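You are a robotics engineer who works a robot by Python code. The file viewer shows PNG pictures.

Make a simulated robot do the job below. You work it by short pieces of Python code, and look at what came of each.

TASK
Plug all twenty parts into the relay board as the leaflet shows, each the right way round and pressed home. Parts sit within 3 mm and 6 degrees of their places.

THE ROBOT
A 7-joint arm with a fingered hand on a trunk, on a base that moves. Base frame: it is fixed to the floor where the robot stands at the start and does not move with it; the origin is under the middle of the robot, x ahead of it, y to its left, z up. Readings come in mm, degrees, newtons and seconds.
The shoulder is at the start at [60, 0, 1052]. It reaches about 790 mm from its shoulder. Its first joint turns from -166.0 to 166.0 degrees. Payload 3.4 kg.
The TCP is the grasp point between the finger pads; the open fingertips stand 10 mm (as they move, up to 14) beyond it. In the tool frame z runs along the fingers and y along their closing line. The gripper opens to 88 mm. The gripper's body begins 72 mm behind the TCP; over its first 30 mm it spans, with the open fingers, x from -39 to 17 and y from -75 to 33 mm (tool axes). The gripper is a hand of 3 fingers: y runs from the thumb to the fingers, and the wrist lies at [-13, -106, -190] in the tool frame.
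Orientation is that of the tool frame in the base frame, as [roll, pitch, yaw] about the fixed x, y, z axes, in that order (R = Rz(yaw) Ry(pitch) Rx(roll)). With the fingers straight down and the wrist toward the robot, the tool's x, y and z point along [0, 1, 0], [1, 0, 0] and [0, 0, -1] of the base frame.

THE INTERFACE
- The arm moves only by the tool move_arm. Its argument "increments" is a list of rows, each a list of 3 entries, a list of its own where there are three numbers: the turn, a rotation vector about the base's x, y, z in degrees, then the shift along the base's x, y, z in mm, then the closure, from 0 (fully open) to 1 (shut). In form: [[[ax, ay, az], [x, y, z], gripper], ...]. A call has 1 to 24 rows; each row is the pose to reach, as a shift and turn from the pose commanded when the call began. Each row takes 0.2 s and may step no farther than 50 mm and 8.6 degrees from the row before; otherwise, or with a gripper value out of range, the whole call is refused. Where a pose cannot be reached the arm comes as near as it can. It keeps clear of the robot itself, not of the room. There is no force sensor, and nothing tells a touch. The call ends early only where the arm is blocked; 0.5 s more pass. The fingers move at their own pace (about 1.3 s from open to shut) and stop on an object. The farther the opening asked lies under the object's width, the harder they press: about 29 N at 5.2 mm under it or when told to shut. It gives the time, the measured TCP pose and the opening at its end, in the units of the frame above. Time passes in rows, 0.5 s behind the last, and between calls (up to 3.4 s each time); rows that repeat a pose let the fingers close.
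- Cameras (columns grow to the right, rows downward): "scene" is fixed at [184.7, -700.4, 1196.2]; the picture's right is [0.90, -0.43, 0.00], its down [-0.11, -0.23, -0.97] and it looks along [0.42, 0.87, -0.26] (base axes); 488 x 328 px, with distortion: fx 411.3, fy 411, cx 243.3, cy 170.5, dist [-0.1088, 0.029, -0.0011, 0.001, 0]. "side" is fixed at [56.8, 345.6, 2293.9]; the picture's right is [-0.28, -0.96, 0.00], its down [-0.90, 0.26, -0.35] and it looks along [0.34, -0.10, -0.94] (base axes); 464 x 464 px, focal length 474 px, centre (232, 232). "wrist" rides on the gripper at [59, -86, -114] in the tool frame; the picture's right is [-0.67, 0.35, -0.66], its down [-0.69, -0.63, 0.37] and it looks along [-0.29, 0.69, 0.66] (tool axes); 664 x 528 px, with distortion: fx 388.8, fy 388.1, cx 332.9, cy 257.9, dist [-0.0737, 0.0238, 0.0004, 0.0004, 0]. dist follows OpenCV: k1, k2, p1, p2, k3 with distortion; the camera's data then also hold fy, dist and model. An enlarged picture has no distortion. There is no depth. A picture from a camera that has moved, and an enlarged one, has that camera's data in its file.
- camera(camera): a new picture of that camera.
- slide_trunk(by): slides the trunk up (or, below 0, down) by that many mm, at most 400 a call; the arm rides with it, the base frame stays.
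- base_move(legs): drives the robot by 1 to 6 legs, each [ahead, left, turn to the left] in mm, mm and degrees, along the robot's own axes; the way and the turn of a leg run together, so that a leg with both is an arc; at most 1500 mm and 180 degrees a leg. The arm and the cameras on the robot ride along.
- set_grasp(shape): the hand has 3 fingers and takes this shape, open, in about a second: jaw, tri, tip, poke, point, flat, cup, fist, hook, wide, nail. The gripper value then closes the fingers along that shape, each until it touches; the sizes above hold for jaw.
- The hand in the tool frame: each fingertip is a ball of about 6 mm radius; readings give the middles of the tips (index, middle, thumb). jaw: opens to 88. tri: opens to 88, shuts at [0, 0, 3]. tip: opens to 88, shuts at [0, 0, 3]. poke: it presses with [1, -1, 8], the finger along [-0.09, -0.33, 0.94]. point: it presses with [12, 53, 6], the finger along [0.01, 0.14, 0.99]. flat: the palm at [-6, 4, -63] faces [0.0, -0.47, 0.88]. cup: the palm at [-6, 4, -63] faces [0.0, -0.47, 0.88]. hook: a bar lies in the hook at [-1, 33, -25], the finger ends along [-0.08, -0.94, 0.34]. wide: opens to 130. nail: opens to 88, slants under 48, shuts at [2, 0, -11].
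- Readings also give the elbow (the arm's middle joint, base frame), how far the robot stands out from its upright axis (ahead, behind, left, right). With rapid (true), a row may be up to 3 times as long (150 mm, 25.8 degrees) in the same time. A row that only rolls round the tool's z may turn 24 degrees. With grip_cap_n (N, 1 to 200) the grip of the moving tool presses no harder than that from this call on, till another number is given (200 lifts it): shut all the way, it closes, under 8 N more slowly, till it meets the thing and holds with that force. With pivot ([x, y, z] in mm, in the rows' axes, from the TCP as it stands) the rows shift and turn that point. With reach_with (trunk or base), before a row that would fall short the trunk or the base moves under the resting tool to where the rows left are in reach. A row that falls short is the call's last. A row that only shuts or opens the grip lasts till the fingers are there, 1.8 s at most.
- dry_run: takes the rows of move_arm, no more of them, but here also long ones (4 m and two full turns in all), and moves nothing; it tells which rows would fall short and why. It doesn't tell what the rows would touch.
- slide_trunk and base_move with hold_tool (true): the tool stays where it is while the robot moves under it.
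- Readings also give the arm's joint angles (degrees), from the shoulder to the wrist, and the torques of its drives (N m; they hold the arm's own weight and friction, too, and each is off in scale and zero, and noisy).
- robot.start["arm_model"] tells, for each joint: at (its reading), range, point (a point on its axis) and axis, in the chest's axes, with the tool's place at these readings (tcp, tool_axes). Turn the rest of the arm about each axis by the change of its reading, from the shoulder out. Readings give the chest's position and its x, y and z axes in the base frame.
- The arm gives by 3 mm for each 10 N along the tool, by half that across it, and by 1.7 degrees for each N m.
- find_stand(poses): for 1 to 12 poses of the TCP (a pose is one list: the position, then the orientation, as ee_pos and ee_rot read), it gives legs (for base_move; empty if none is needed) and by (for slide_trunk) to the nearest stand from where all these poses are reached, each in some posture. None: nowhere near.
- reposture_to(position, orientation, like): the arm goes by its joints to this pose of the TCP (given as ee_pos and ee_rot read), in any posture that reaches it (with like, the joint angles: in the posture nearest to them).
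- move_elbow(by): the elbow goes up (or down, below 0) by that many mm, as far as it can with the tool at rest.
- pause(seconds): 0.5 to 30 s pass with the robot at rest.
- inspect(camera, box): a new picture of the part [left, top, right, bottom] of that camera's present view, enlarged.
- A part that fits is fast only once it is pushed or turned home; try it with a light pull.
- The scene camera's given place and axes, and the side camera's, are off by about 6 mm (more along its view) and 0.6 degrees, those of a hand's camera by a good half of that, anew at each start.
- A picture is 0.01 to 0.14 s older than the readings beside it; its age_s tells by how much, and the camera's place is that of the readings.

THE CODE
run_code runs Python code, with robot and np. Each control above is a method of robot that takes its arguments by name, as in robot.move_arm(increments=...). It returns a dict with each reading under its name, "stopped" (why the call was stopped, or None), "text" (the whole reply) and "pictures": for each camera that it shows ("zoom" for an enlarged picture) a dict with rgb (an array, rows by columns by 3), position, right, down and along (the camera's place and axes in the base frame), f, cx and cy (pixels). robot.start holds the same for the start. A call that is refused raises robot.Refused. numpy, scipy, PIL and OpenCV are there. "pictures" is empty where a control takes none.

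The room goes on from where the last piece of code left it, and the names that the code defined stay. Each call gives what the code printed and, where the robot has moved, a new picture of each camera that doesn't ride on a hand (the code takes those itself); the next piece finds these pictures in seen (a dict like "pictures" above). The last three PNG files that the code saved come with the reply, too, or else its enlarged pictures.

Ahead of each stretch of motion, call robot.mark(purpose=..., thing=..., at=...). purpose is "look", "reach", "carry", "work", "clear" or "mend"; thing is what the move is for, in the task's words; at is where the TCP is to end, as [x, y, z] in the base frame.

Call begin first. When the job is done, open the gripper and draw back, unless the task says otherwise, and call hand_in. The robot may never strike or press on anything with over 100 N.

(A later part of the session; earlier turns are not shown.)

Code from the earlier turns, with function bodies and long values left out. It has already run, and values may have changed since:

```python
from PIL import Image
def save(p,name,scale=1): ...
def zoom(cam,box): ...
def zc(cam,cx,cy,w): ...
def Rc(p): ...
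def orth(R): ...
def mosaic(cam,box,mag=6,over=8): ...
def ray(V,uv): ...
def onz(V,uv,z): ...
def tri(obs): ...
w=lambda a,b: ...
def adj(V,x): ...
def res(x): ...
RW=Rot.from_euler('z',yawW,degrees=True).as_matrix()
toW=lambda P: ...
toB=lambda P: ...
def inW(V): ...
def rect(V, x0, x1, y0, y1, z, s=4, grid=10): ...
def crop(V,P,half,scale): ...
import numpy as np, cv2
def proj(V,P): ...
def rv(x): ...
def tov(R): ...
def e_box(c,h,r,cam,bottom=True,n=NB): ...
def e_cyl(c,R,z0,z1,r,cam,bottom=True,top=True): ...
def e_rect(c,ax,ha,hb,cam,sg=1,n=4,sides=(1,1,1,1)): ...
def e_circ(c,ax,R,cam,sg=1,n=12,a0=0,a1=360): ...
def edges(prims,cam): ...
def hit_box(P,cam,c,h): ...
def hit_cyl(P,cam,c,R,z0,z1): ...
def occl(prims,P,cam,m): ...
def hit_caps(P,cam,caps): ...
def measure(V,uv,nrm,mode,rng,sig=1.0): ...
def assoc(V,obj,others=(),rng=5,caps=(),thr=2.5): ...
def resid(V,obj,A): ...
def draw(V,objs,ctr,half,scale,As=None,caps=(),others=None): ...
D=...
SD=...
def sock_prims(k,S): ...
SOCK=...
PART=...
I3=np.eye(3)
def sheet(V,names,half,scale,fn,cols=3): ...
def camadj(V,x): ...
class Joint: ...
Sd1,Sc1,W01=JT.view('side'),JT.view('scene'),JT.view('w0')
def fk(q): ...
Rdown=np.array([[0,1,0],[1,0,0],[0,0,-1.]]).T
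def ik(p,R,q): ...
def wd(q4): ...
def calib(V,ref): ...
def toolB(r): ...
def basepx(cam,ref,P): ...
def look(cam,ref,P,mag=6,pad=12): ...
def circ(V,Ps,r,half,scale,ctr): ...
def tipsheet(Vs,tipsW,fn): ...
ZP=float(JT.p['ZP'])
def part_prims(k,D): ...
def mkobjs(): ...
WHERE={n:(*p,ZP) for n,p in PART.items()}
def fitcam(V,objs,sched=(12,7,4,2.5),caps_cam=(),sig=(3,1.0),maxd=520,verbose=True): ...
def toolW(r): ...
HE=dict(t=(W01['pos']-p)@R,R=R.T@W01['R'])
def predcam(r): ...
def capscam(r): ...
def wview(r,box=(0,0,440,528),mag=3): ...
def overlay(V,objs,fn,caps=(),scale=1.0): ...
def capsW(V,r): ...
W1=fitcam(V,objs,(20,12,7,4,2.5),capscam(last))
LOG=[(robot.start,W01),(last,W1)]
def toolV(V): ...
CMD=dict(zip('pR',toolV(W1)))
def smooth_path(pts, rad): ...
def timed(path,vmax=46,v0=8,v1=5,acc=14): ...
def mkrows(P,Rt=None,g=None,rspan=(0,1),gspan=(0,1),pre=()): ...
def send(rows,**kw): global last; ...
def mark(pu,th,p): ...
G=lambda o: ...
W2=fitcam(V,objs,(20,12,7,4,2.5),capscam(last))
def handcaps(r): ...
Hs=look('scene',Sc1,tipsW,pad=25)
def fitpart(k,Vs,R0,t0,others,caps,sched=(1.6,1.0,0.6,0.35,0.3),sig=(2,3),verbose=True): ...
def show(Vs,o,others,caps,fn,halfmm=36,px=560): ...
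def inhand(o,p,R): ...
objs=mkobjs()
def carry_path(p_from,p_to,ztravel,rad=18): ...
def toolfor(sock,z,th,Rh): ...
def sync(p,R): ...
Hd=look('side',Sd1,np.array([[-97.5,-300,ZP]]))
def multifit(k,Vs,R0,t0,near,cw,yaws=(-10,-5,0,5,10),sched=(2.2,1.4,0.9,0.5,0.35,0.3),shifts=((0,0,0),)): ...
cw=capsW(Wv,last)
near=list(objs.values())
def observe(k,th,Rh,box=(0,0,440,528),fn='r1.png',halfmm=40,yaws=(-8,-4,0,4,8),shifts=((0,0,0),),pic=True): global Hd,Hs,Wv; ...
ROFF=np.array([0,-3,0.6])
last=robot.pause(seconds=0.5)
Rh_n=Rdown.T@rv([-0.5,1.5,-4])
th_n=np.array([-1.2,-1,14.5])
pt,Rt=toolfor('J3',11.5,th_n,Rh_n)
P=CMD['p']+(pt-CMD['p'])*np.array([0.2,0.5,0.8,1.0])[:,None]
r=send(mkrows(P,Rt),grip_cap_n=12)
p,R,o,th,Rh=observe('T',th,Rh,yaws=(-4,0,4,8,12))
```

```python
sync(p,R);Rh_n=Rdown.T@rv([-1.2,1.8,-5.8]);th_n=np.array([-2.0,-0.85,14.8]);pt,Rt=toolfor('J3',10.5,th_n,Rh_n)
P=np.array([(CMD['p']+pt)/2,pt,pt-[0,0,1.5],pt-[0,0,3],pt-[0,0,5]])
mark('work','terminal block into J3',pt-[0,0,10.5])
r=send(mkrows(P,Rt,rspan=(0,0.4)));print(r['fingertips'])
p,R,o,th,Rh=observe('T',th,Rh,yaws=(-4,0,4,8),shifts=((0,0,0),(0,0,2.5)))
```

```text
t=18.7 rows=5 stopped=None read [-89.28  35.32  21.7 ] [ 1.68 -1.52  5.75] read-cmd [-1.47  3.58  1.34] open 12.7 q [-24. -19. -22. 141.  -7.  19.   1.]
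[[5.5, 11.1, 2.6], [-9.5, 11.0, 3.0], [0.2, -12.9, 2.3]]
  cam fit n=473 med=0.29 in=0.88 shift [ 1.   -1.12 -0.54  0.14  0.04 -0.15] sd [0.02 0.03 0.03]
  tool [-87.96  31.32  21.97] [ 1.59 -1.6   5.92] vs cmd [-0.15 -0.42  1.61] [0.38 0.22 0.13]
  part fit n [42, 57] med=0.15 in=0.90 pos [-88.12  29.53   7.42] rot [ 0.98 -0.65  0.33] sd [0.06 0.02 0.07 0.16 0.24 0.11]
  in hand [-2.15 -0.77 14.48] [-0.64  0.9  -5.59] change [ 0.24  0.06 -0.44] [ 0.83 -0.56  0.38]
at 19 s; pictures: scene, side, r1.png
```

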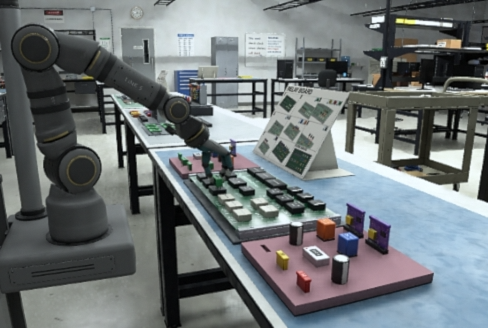

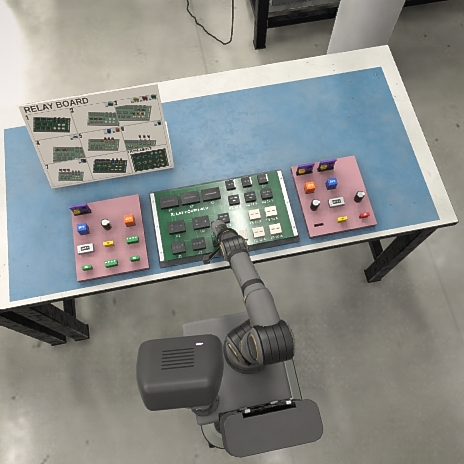

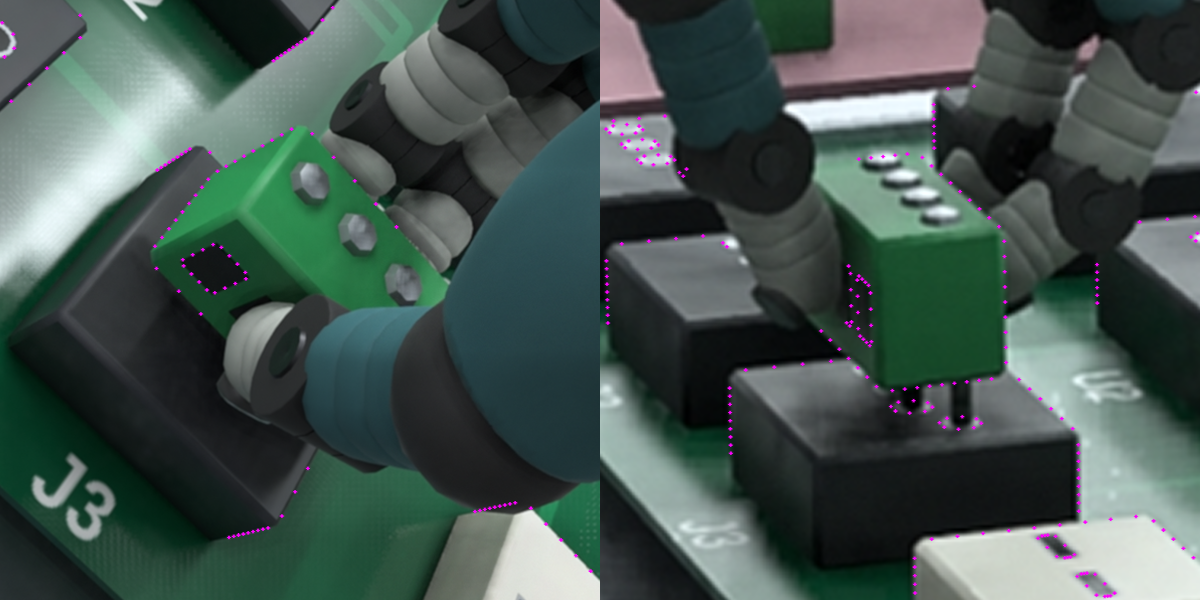

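```python
P=CMD['p']+np.array([[0,0.1,-2],[0,0.2,-4.5],[0,0.2,-7],[0,0.2,-9]])
r=send(mkrows(P));print(r['fingertips'],r['joint torques'])
p,R,o,th,Rh=observe('T',th,Rh,yaws=(0,),shifts=((0,0,0),(0,0,2.5),(0,0,5)))
```

```text
t=20.0 rows=4 stopped=None read [-88.18  34.21  16.2 ] [ 1.59 -1.72  5.74] read-cmd [-0.37  2.27  4.84] open 13.6 q [-24. -18. -22. 141.  -7.  17.   1.]
[[5.5, 11.1, 2.6], [-8.9, 10.9, 1.9], [0.3, -11.6, 2.4]] [0.12, 1.98, -0.68, 0.08, -0.16, 0.86, -0.29]
  cam fit n=455 med=0.27 in=0.87 shift [-0.2   1.02 -0.23  0.22  0.05 -0.06] sd [0.02 0.03 0.03]
  tool [-87.91  32.53  16.85] [ 1.6  -1.89  5.91] vs cmd [-0.1   0.58  5.49] [ 0.4  -0.08  0.11]
  part fit n [41, 56] med=0.17 in=0.93 pos [-88.1   30.14   4.06] rot [-2.07 -0.88  0.38] sd [0.05 0.02 0.07 0.15 0.24 0.11]
  in hand [-2.69 -0.88 12.7 ] [-3.71  1.13 -5.48] change [-0.54 -0.11 -1.78] [-3.05  0.37  0.14]
at 20 s; pictures: scene, side, r1.png
```

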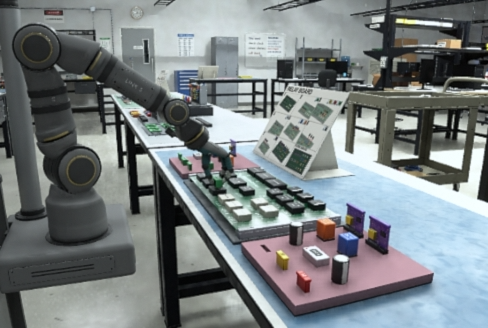

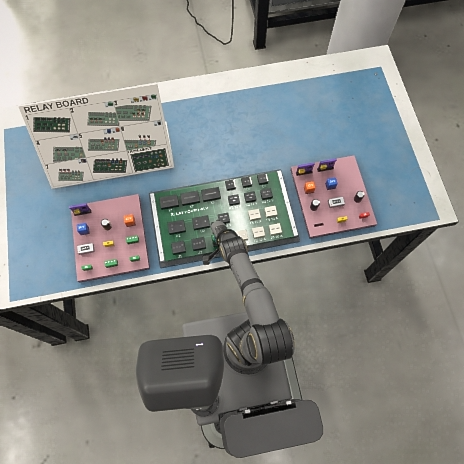

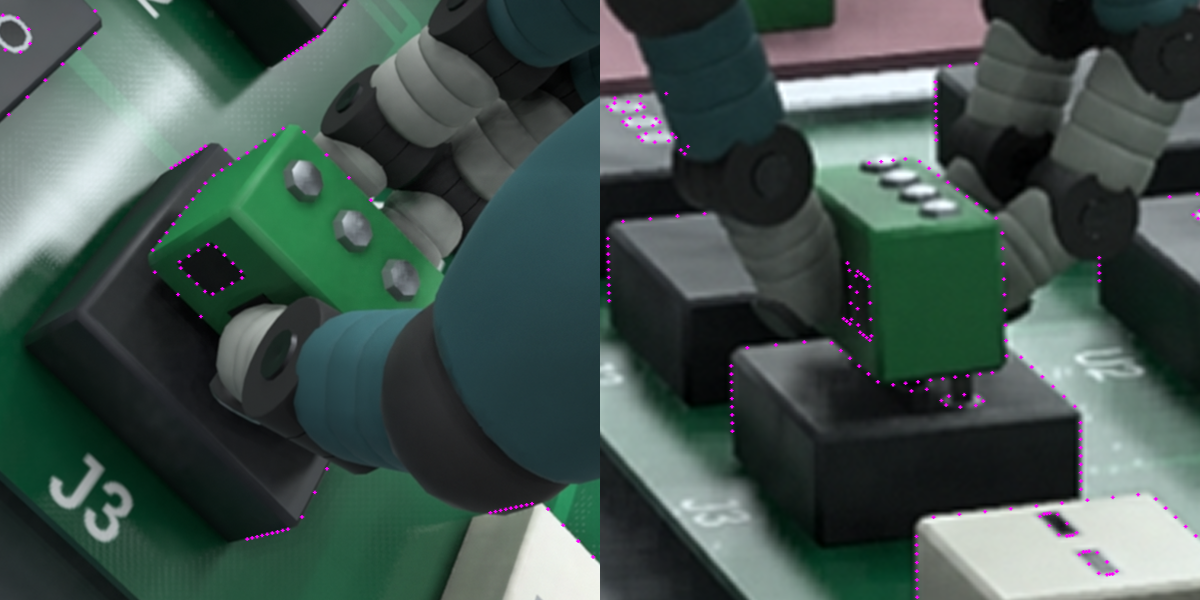

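```python
P=CMD['p']+np.array([[0,0,0],[0,-0.2,-1.5],[0,-0.4,-3.5],[0,-0.5,-6]])
r=send(mkrows(P),grip_cap_n=25);print(r['fingertips'],r['joint torques'])
p,R,o,th,Rh=observe('T',th,Rh,yaws=(0,),shifts=((0,0,0),(0,0,2.5),(0,0,5)))
```

```text
t=21.4 rows=4 stopped=None read [-88.99  33.14  10.6 ] [ 1.69 -1.82  5.54] read-cmd [-1.18  1.69  5.24] open 14.2 q [-24. -17. -23. 142.  -7.  16.   0.]
[[5.5, 11.1, 2.6], [-8.9, 10.9, 1.9], [0.3, -11.6, 2.4]] [0.65, 1.91, -1.05, 1.05, -0.23, 1.23, -0.35]
  cam fit n=445 med=0.31 in=0.87 shift [ 0.8   0.85 -0.32  0.27  0.04 -0.06] sd [0.02 0.03 0.03]
  tool [-87.65  31.39  11.17] [ 1.72 -2.01  5.75] vs cmd [ 0.16 -0.05  5.81] [ 0.54 -0.19 -0.05]
  part fit n [38, 35] med=0.16 in=0.86 pos [-87.86  29.81  -0.59] rot [0.26 0.16 0.3 ] sd [0.07 0.03 0.09 0.18 0.29 0.12]
  in hand [-1.88 -0.8  11.69] [-1.45  2.17 -5.46] change [ 0.8   0.07 -1.  ] [ 2.3   0.93 -0.03]
at 21 s; pictures: scene, side, r1.png
```

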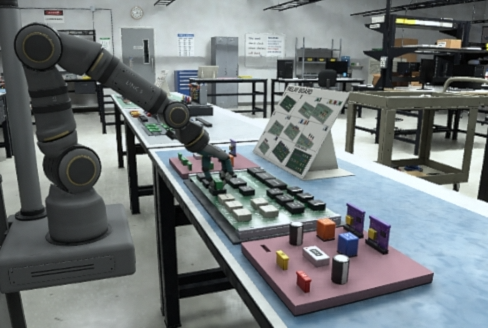

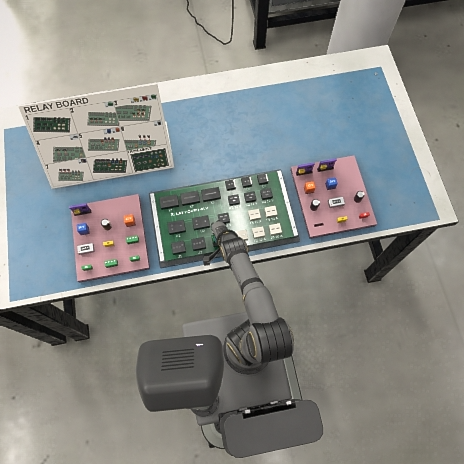

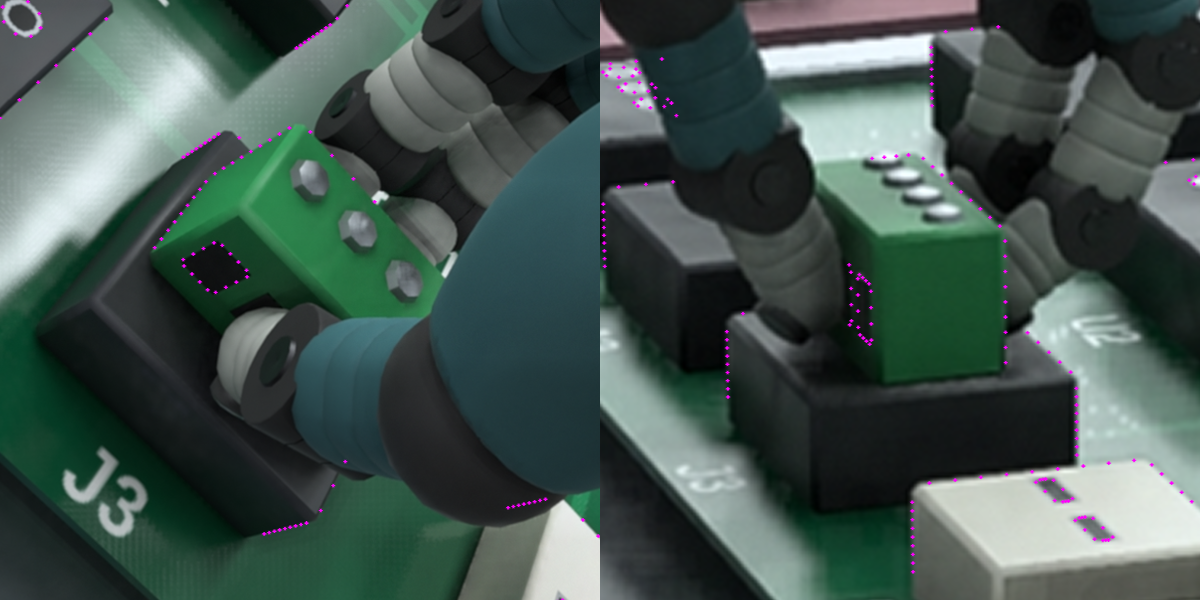

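```python
def release_and_go(p_now,R_now,open_here,tgt,open_next,ztravel,Rt=None,unload=None,rad=18):
    # unload the arm, open, rise and travel in one call
    u=p_now-CMD['p'] if unload is None else unload
    b=lambda p,g:[[0.,0.,0.],[float(v) for v in RW@(p-CMD['p'])],float(g)]
    p1=CMD['p']+u;rows=[b(CMD['p']+u*0.6,CMD['g']),b(p1,CMD['g']),b(p1,G(open_here))]
    P=timed(carry_path(p1,tgt,ztravel,rad),v0=8,v1=6);n=len(P)
    w=RW@tov((Rdown if Rt is None else Rt)@CMD['R'].T)
    for i,q in enumerate(P):
        f=float(np.clip((i-1)/max(1,n-4),0,1));rows.append([[float(v) for v in w*f],[float(v) for v in RW@(q-CMD['p'])],float(G(open_here) if i<2 else G(open_next))])
    return rows
def tool_now(fn=None):
    global Wv
    V=wview(last);V['pos']=V['pos']+ROFF;Wv=fitcam(V,objs,(20,12,7,4,2.5),capscam(last));LOG.append((last,{q:v for q,v in Wv.items() if q not in('g','rgb')}))
    p,R=toolV(Wv);print('  tool',p,tov(R@Rdown.T),'vs cmd',p-CMD['p'],tov(R@CMD['R'].T))
    if fn: overlay(Wv,objs,fn,capsW(Wv,last),0.6)
    return p,R
def check(name,sock,fn='r2.png'):
    k=name[0];t0=np.array([*SOCK[sock],-0.24]);pts=np.array([t0+[-20,-20,-15],t0+[20,20,D[k+'_z']+5],t0+[20,-30,0],t0+[-20,30,0]])
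    A=look('scene',Sc1,pts,pad=4);B=look('side',Sd1,pts,pad=4);near=[q for n,q in objs.items() if n!=name and np.linalg.norm(q[2]-t0)<250]
    o,_=fitpart(k,[A,B],I3,t0,near,(),(1.5,1,0.6,0.4));print('  %s in %s: off'%(name,sock),o[2]-t0,tov(o[1]));show([A,B],o,near,(),fn,40,450)
WHERE['T_R']=(*SOCK['J3'],-0.24);objs=mkobjs()
rows=release_and_go(p,R,34,np.array([-32.5,301.5,24]),34,52)
print(robot.dry_run(increments=rows)['text'])
mark('clear','terminal block in J3',p+[0,0,30]);mark('reach','terminal block for J2',[-32.5,301.5,-3])
r=send(rows);p,R=tool_now('r1.png');check('T_R','J3')
```

```text
every row is in reach
fingertips at the last pose, as now bent (base frame): [[647.0, 516.0, 901.0], [646.0, 502.0, 902.0], [624.0, 513.0, 902.0]]
t=25.8 rows=14 stopped=None read [-35.1 306.5  22.7] [0.4  0.1  0.17] read-cmd [-2.6  5.  -1.3] open 34.2 q [-30.  19.  17.  99. -46.  44.  74.]
  cam fit n=507 med=0.46 in=0.82 shift [ 1.83 -0.16  0.03  0.08  0.1  -0.16] sd [0.03 0.04 0.03]
  tool [-32.99 303.23  23.59] [0.25 0.03 0.29] vs cmd [-0.49  1.73 -0.41] [0.25 0.03 0.29]
  part fit n [86, 108] med=0.17 in=0.92 pos [-87.94  29.89  -0.56] rot [ 0.36 -0.07  0.31] sd [0.04 0.05 0.1  0.34 0.4  0.17]
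  T_R in J3: off [ 0.06 -0.11 -0.32] [ 0.36 -0.07  0.31]
at 26 s; pictures: scene, side, r1.png, r2.png
```

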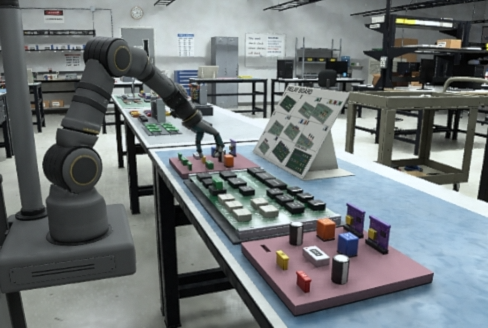

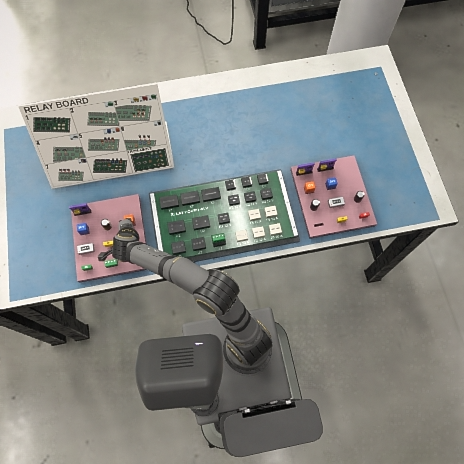

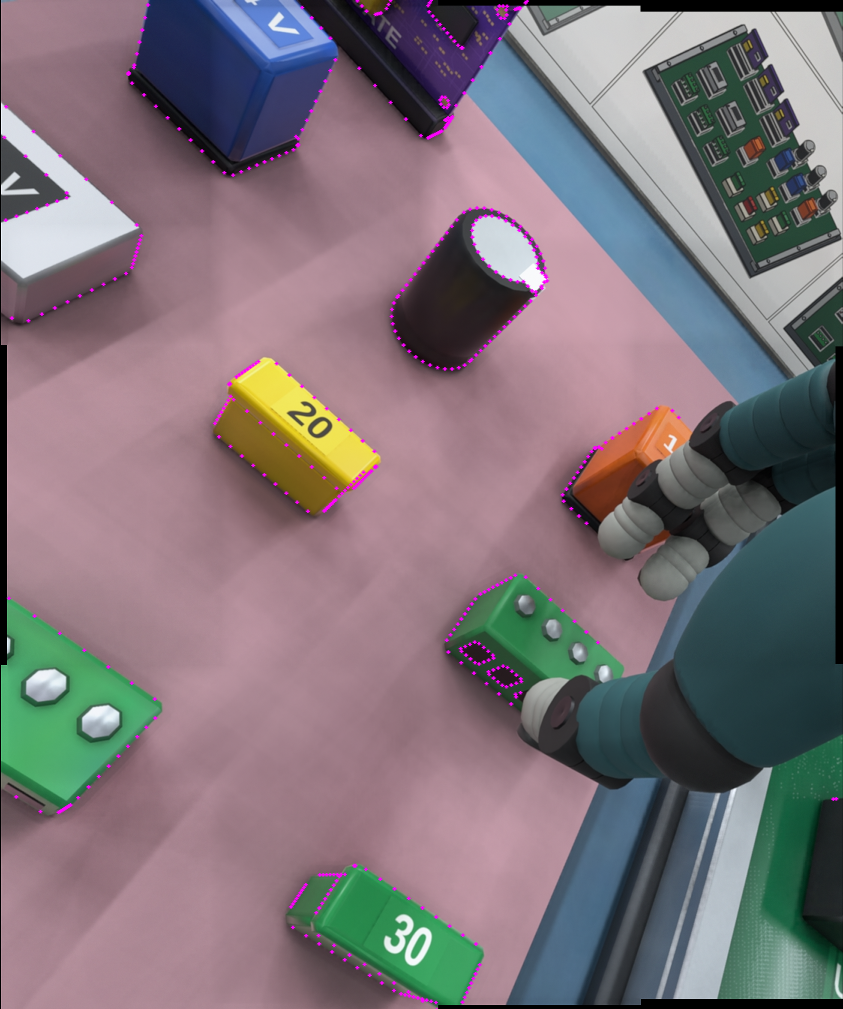

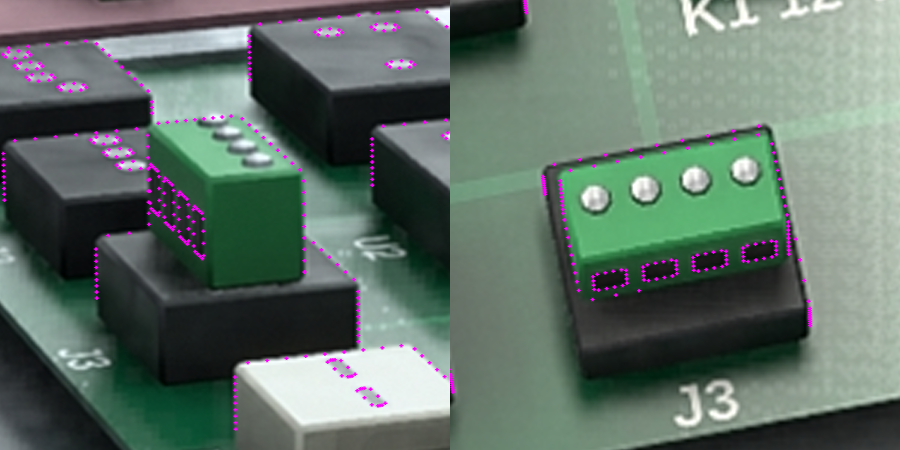

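```python
z=mosaic('wrist',[300,0,480,200],6); im=Image.fromarray(z['rgb']).rotate(58,Image.BICUBIC,expand=True); im.save('r1.png')
W4=Wv; W4['caps']=capsW(W4,last); W2['caps']=capsW(W2,W2['read']); W1['caps']=capsW(W1,W1['read'])
for V in (W1,W2,W4): V['rs']=1.6
W4['skip']=['T_R']
class Joint2(Joint):
    def step(s,rng,scale=0.5):
        keys=list(s.p);ki={k:i for i,k in enumerate(keys)};Js=[];rs=[];st={}
        for v in s.views:
            if 'g' not in s.views[v]: measure(s.views[v],np.array([[20.,20]]),np.array([[1.,0]]),np.zeros(1),2)
            V=s.view(v);ob={n:s.obj(n) for n in list(PART)+list(SOCK) if n not in V.get('skip',())}
            for n,o in ob.items():
                near=[q for m,q in ob.items() if np.linalg.norm(q[2]-o[2])<200]
                A=assoc(V,o,near,rng*V.get('rs',1),V.get('caps',()))
                if A is None: continue
                r0=resid(V,o,A);J=np.zeros((len(r0),len(keys)))
                for k in s.deps(v,n):
                    p=dict(s.p);p[k]+=0.01;J[:,ki[k]]=(resid(s.view(v,p),s.obj(n,p) if '#' not in k else o,A)-r0)/0.01
                Js.append(J);rs.append(r0);st.setdefault(v,[]).append(r0)
        J=np.vstack(Js);r=np.concatenate(rs);sg=np.array([s.sig[k] for k in keys]);dp=np.array([s.p[k]-s.p0[k] for k in keys]);dx=np.zeros(len(keys))
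        for it in range(10):
            e=r+J@dx;w=1/(1+(e/scale)**2)
            dx=-np.linalg.solve((J*w[:,None]).T@J+np.diag(1/sg**2),(J*w[:,None]).T@r+dp/sg**2)
        for k,d in zip(keys,dx): s.p[k]+=d
        print({v:(len(np.concatenate(q)),round(float(np.median(np.abs(np.concatenate(q)))),2)) for v,q in st.items()})
SD.update(xx=2.1,xy=18.0,ring=2.6)
J2=Joint2(dict(side=Sd1,scene=Sc1,w0=W01,w1=W1,w2=W2,w4=W4))
for n in PART:
    for a in 'xya': J2.sig[n+'.'+a]=0.03 if a!='a' else 0.05
for k in('U_x','U_y','U_z','U_r'): J2.sig[k]=0.03
for rng,sc in((4,1),(3,0.6),(2.5,0.5),(2.5,0.5)): J2.step(rng,sc)
print({k:round(float(v),2) for k,v in J2.p.items() if '.' not in k})
```

```text
{'side': (3148, 0.22), 'scene': (3104, 0.28), 'w0': (1784, 0.22), 'w1': (1213, 0.27), 'w2': (661, 0.35), 'w4': (520, 0.5)}
{'side': (3194, 0.19), 'scene': (3145, 0.25), 'w0': (1806, 0.24), 'w1': (1213, 0.22), 'w2': (678, 0.3), 'w4': (532, 0.34)}
{'side': (3189, 0.18), 'scene': (3129, 0.25), 'w0': (1789, 0.23), 'w1': (1213, 0.22), 'w2': (675, 0.28), 'w4': (530, 0.32)}
{'side': (3185, 0.18), 'scene': (3129, 0.25), 'w0': (1788, 0.22), 'w1': (1213, 0.22), 'w2': (675, 0.27), 'w4': (530, 0.31)}
{'T_x': 9.01, 'T_y': 19.03, 'T_z': 20.94, 'T_r': 1.45, 'T_wy': 3.04, 'T_wz': 4.21, 'T_wc': 9.99, 'T_wx': 9.09, 'F_x': 4.46, 'F_y': 14.5, 'F_cx': 5.45, 'F_cy': 15.47, 'F_z0': 17.42, 'F_z': 23.19, 'F_r': 1.7, 'U_x': 13.02, 'U_y': 25.01, 'U_z': 15.0, 'U_r': 1.0, 'U_lx': 6.92, 'U_ly': 13.94, 'U_dx': -8.09, 'U_dy': 19.97, 'U_dr': 1.86, 'U_lz': 15.24, 'K_x': 13.06, 'K_y': 15.08, 'K_z': 36.23, 'K_r': 3.3, 'K_bx': 12.72, 'K_by': 14.91, 'K_bz': 3.76, 'K_lx': 7.0, 'K_ly': 11.0, 'C_R': 13.21, 'C_z': 39.82, 'C_r': 1.78, 'C_d': 9.66, 'C_dz': 40.21, 'C_sw': 4.22, 'C_sy': 13.41, 'C_ty': -10.22, 'C_thy': 2.32, 'C_thx':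 4.14, 'C_tz': 40.42, 'X_bx': 5.85, 'X_by': 27.92, 'X_bz': 8.95, 'X_px': 1.15, 'X_py': 27.88, 'X_tx': 3.69, 'X_ty': 27.91, 'X_z0': 50.86, 'X_z': 57.05, 'X_r': 1.01, 'X_yx': -3.06, 'X_yy': 12.06, 'X_yz': 25.01, 'X_yhx': 3.84, 'X_yhy': 9.03, 'X_yhz': 7.97, 'X_cy': -13.99, 'X_cz': 35.16, 'X_chy': 6.94, 'X_chz': 5.2, 'X_cx': 0.02, 'X_gy': 24.94, 'X_gz0': 12.21, 'X_gz1': 47.99, 'X_p0': 1.86, 'X_t0': 1.02, 'X_b0': 0.02, 'sring': 2.74, 'skx': 2.16, 'sky': 4.36, 'sfx': 1.17, 'sfy': 4.64, 'sxx': 2.47, 'sxy': 18.53, 'sh': 14.0, 'ssr': 1.65, 'sz': 0.0, 'sJx': 18.37, 'sJy': 21.06, 'sFx': 16.06, 'sFy': 18.09, 'sUx': 19.24, 'sUy': 27.07, 'sKx': 15.97, 'sKy': 18.01, 'sCx': 15.87, 'sCy': 16.04, 'sXx': 19.73, 'sXy': 30.0, 'stop': -0.23, 'ZP': -20.33, 'side#0': -0.17, 'side#1': -0.72, 'side#2': 0.15, 'side#3': -0.0, 'side#4': -0.03, 'side#5': -0.0, 'scene#0': 0.01, 'scene#1': -0.09, 'scene#2': 0.1, 'scene#3': -0.0, 'scene#4': -0.0, 'scene#5': 0.01, 'w0#0': 0.02, 'w0#1': 0.05, 'w0#2': 0.01, 'w0#3': -0.0, 'w0#4': 0.0, 'w0#5': -0.0, 'w1#0': 0.12, 'w1#1': 0.11, 'w1#2': 0.15, 'w1#3': -0.02, 'w1#4': -0.0, 'w1#5': -0.02, 'w2#0': 0.01, 'w2#1': 0.01, 'w2#2': -0.07, 'w2#3': 0.01, 'w2#4': 0.0, 'w2#5': 0.01, 'w4#0': 0.01, 'w4#1': 0.01, 'w4#2': 0.08, 'w4#3': -0.02, 'w4#4': -0.01, 'w4#5': 0.01}
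at 26 s; pictures: r1.png
```

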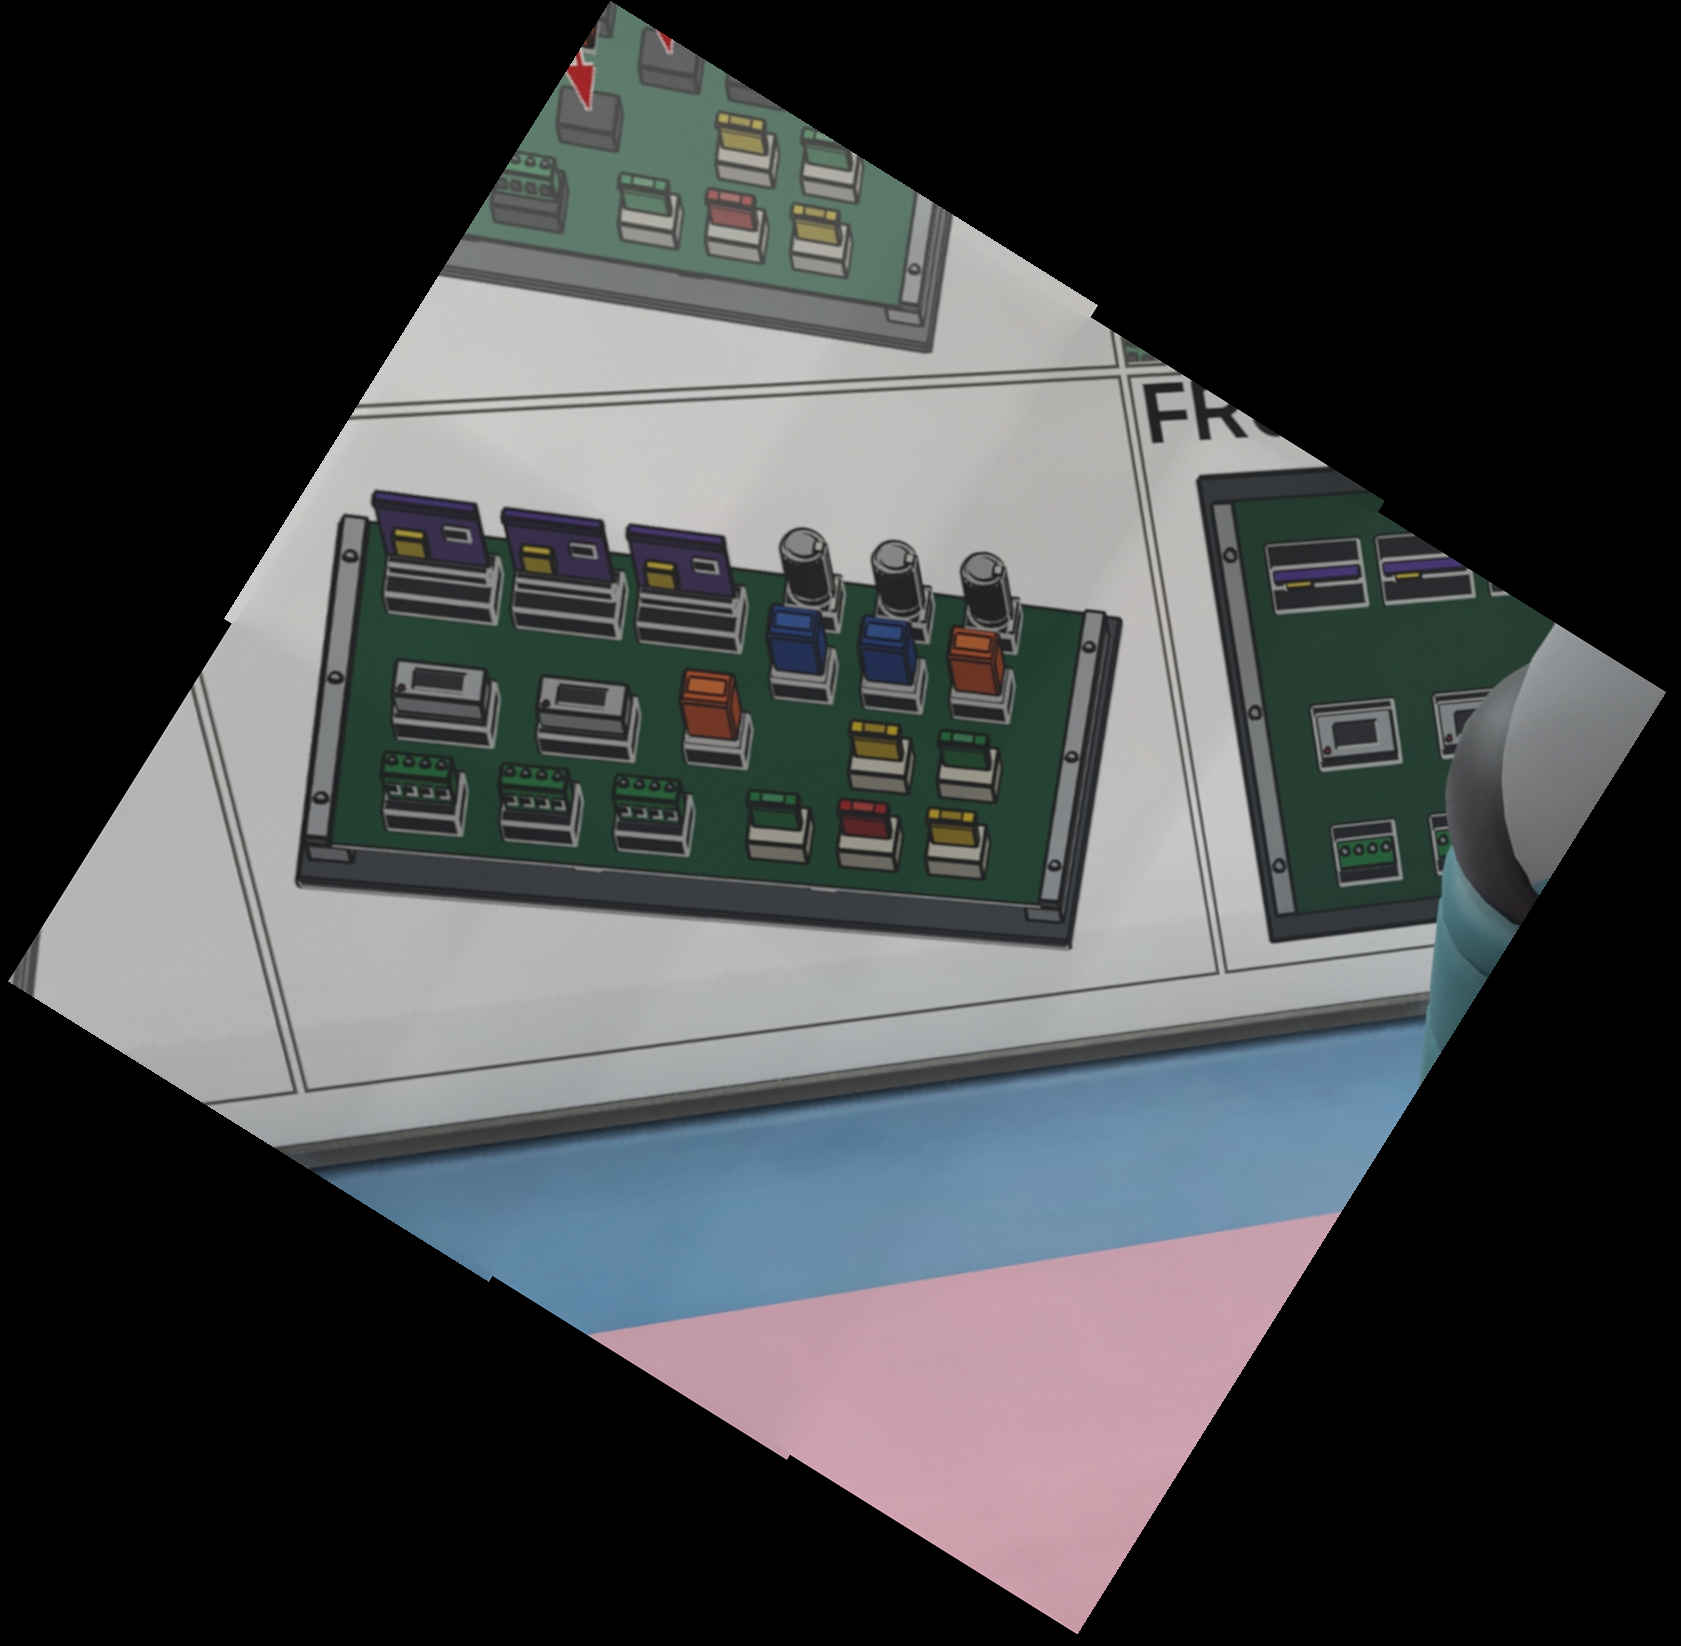

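```python
for k in D: D[k]=float(J2.p[k])
for k in SD: SD[k]=float(J2.p['s'+k])
Sd1,Sc1=[{k:v for k,v in J2.view(n).items() if k in('pos','R')} for n in('side','scene')]
def pick_rows(pg,open_pre,open_grip,hover,ztravel,Rg=Rdown,Rh=Rdown,rad=18,lift=14):
    b=lambda p,R,g:[[float(v) for v in RW@tov(R@CMD['R'].T)],[float(v) for v in RW@(p-CMD['p'])],float(g)]
    P=timed(np.array([CMD['p'],pg]),v0=8,v1=4,acc=8);n=len(P);w=tov(Rg@CMD['R'].T)
    rows=[b(q,rv(w*min(1,(i+1)/max(1,n-1)))@CMD['R'],G(open_pre)) for i,q in enumerate(P)]
    rows.append(b(pg,Rg,G(open_grip)))
    p1=pg+[0,0,lift]
    rows+=[b(pg+[0,0,lift*0.35],Rg,G(open_grip)),b(p1,Rg,G(open_grip))]
    P=timed(carry_path(p1,hover,ztravel,rad),v0=14,v1=4);n=len(P);w=tov(Rh@Rg.T)
    rows+=[b(q,rv(w*float(np.clip(i/max(1,n-3),0,1)))@Rg,G(open_grip)) for i,q in enumerate(P)]
    return rows,len(rows)-n-2
def pick(name,label,sock,zg,w_open,w_grip,zhover,ztravel,cap=12,th0=None,rot0=(0,0,0),dy=1.5,dx=0.5,yawg=0):
    pg=np.array([PART[name][0]+dx,PART[name][1]+dy,ZP+zg]);th=np.array([-dy,-dx,zg-0.3]) if th0 is None else np.array(th0,float);Rh=Rdown.T@rv(rot0)
    pt,Rt=toolfor(sock,zhover,th,Rh)
    rows,n1=pick_rows(pg,w_open,w_grip,pt,ztravel,rv([0,0,yawg])@Rdown,Rt)
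    d=robot.dry_run(increments=rows[:24])['text']
    if not d.startswith('every row'): print(d);raise Exception('reach')
    base=rows[n1-1];mark('reach',label,pg);send(rows[:n1],grip_cap_n=cap);print('  tips',last['fingertips'])
    R0=rv(base[0]);rows2=[[[float(v) for v in tov(rv(a)@R0.T)],[float(v) for v in np.array(s)-base[1]],g] for a,s,g in rows[n1:]]
    mark('carry',label+' to '+sock,pt);send(rows2);print('  tips',last['fingertips'])
    WHERE[name]=None;globals()['objs']=mkobjs();return th,Rh
sync(p,R)
th,Rh=pick('T_L2','terminal block','J2',17.5,33,10,13.5,55,rot0=(0,1,-3))
p,R,o,th,Rh=observe('T',th,Rh)
```

```text
t=28.3 rows=5 stopped=None read [-32.46 303.81  -3.6 ] [ 0.2   0.3  -0.33] read-cmd [-0.46  2.31 -0.77] open 15.7 q [-31.  21.  15. 101. -50.  41.  78.]
  tips [[4.7, 13.0, 2.9], [-9.4, 13.8, 2.7], [0.1, -12.3, 2.0]]
t=30.9 rows=11 stopped=None read [-90.32  97.05  31.3 ] [-0.08 -0.7   2.87] read-cmd [-2.44  0.54  0.59] open 14.6 q [-16. -16.   0. 137. -21.  23.  30.]
  tips [[4.7, 13.0, 2.9], [-9.8, 13.2, 3.5], [0.5, -12.9, 2.2]]
  cam fit n=404 med=0.27 in=0.89 shift [ 1.41 -0.49 -0.38  0.29  0.02 -0.07] sd [0.03 0.05 0.04]
  tool [-88.34  94.01  31.76] [-0.04 -0.89  3.1 ] vs cmd [-0.46 -2.5   1.06] [-0.05  0.11  0.1 ]
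  part fit n [44, 60] med=0.19 in=0.95 pos [-89.25  92.9   14.91] rot [-1.28  1.    3.18] sd [0.05 0.03 0.07 0.16 0.22 0.11]
  in hand [-1.05 -1.23 16.84] [-1.19  1.92  0.09] change [ 0.45 -0.73 -0.36] [-1.14  0.95  3.1 ]
at 31 s; pictures: scene, side, r1.png
```

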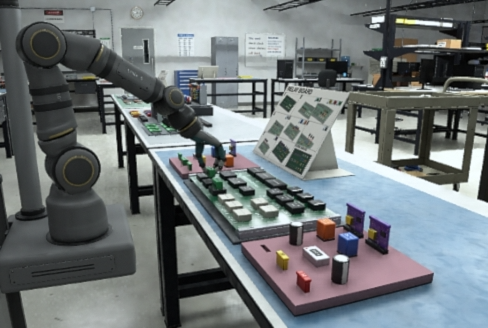

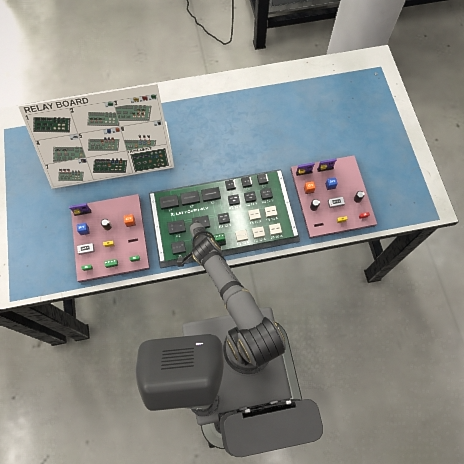

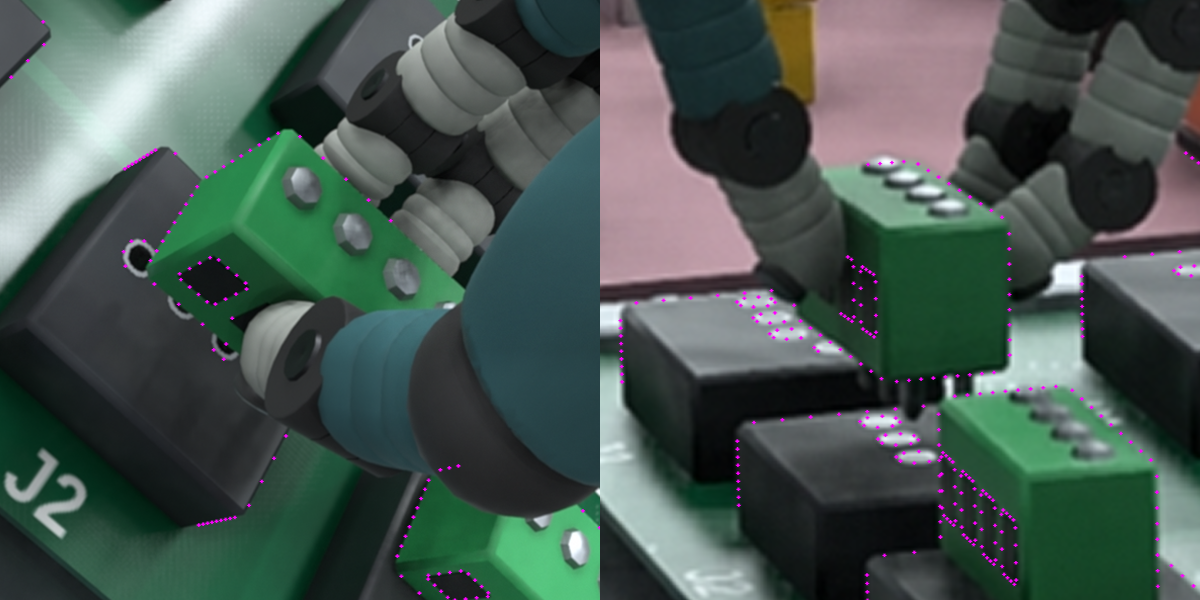

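```python
def start(sock,label,p,R,th,Rh,pin=9,depth=3.5):
    sync(p,R);pt,Rt=toolfor(sock,pin+1.8,th,Rh)
    far=np.linalg.norm((pt-p)[:2])>1.5 or np.linalg.norm(tov(Rt@R.T))>2.5
    mid=(p+pt)/2;mid[:2]=p[:2]*0.35+pt[:2]*0.65
    P=[mid,pt+[0,0,0.6],pt] if far else [mid,pt]
    n=len(P);P+=[pt-[0,0,(depth+1.8)*f] for f in(0.28,0.62,1)]
    mark('work',label+' into '+sock,pt-[0,0,pin+1.8])
    return send(mkrows(np.array(P),Rt,rspan=(0,(1.6 if far else 1.4)/len(P))))
r=start('J2','terminal block',p,R,th,Rh);print(r['fingertips'])
p,R,o,th,Rh=observe('T',th,Rh,yaws=(-4,0,4),shifts=((0,0,0),(0,0,2)))
```

```text
t=32.6 rows=6 stopped=None read [-88.28  99.03  23.8 ] [ 1.19 -2.   -0.35] read-cmd [-0.95  3.34  1.41] open 14.7 q [-12. -15.   5. 139. -26.  21.  40.]
[[5.5, 11.8, 3.1], [-9.8, 13.2, 3.5], [0.5, -12.9, 2.2]]
  cam fit n=358 med=0.24 in=0.88 shift [ 1.24  0.02 -1.35  0.16  0.05 -0.1 ] sd [0.03 0.05 0.04]
  tool [-86.68  96.18  23.29] [ 1.14 -2.12 -0.2 ] vs cmd [0.65 0.48 0.9 ] [-0.04 -0.19 -0.12]
  part fit n [43, 52] med=0.16 in=0.92 pos [-87.76  95.35   6.82] rot [-0.07  1.24  0.1 ] sd [0.07 0.03 0.09 0.16 0.22 0.11]
  in hand [-1.16 -1.69 16.39] [-1.21  3.35  0.3 ] change [-0.12 -0.45 -0.45] [-0.03  1.43  0.2 ]
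at 33 s; pictures: scene, side, r1.png
```

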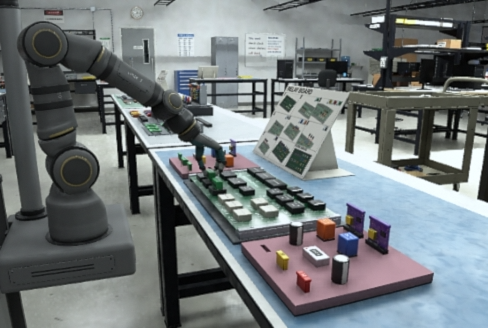

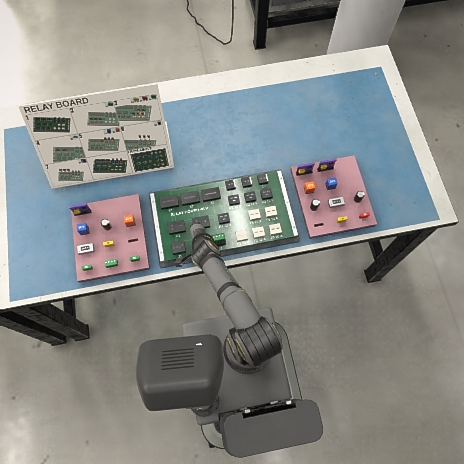

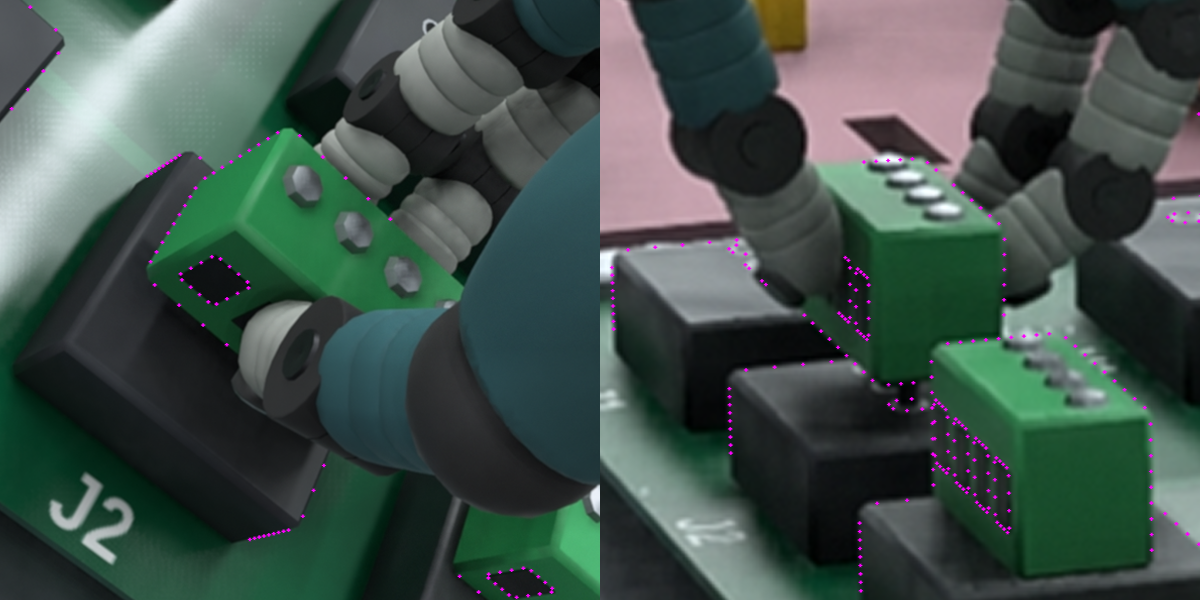

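```python
def press(dz,dxy=(0,0),cap=25):
    n=max(2,int(np.ceil(dz/3.2)));f=np.linspace(0,1,n+1)[1:];f=f**1.15
    P=CMD['p']+np.stack([dxy[0]*np.minimum(1,2*f),dxy[1]*np.minimum(1,2*f),-dz*f],1)
    r=send(mkrows(P),grip_cap_n=cap);print('  tips',r['fingertips'],'tq',r['joint torques']);return r
press(14.5,(-0.3,-0.3))
p,R,o,th,Rh=observe('T',th,Rh,yaws=(0,),shifts=((0,0,0),(0,0,2),(0,0,4)))
```

```text
t=34.1 rows=5 stopped=None read [-89.    99.27  13.9 ] [ 1.3  -2.2  -0.26] read-cmd [-1.37  3.88  6.01] open 14.5 q [-10. -14.   7. 140. -28.  18.  42.]
  tips [[4.5, 12.7, 2.1], [-9.2, 11.7, 2.9], [-0.2, -12.2, 2.2]] tq [-0.31, 2.91, 0.13, 2.01, 0.22, 1.25, -0.15]
  cam fit n=353 med=0.24 in=0.88 shift [ 1.56  0.33 -0.46  0.15  0.07 -0.03] sd [0.02 0.04 0.04]
  tool [-87.08  96.71  14.28] [ 1.28 -2.34 -0.16] vs cmd [0.55 1.31 6.39] [ 0.09 -0.42 -0.08]
  part fit n [39, 28] med=0.16 in=0.96 pos [-87.79  95.13  -0.56] rot [ 0.26 -0.39  0.15] sd [0.09 0.04 0.11 0.18 0.28 0.12]
  in hand [-1.91 -1.31 14.75] [-1.02  1.96  0.32] change [-0.75  0.38 -1.64] [ 0.2  -1.39  0.03]
at 34 s; pictures: scene, side, r1.png
```

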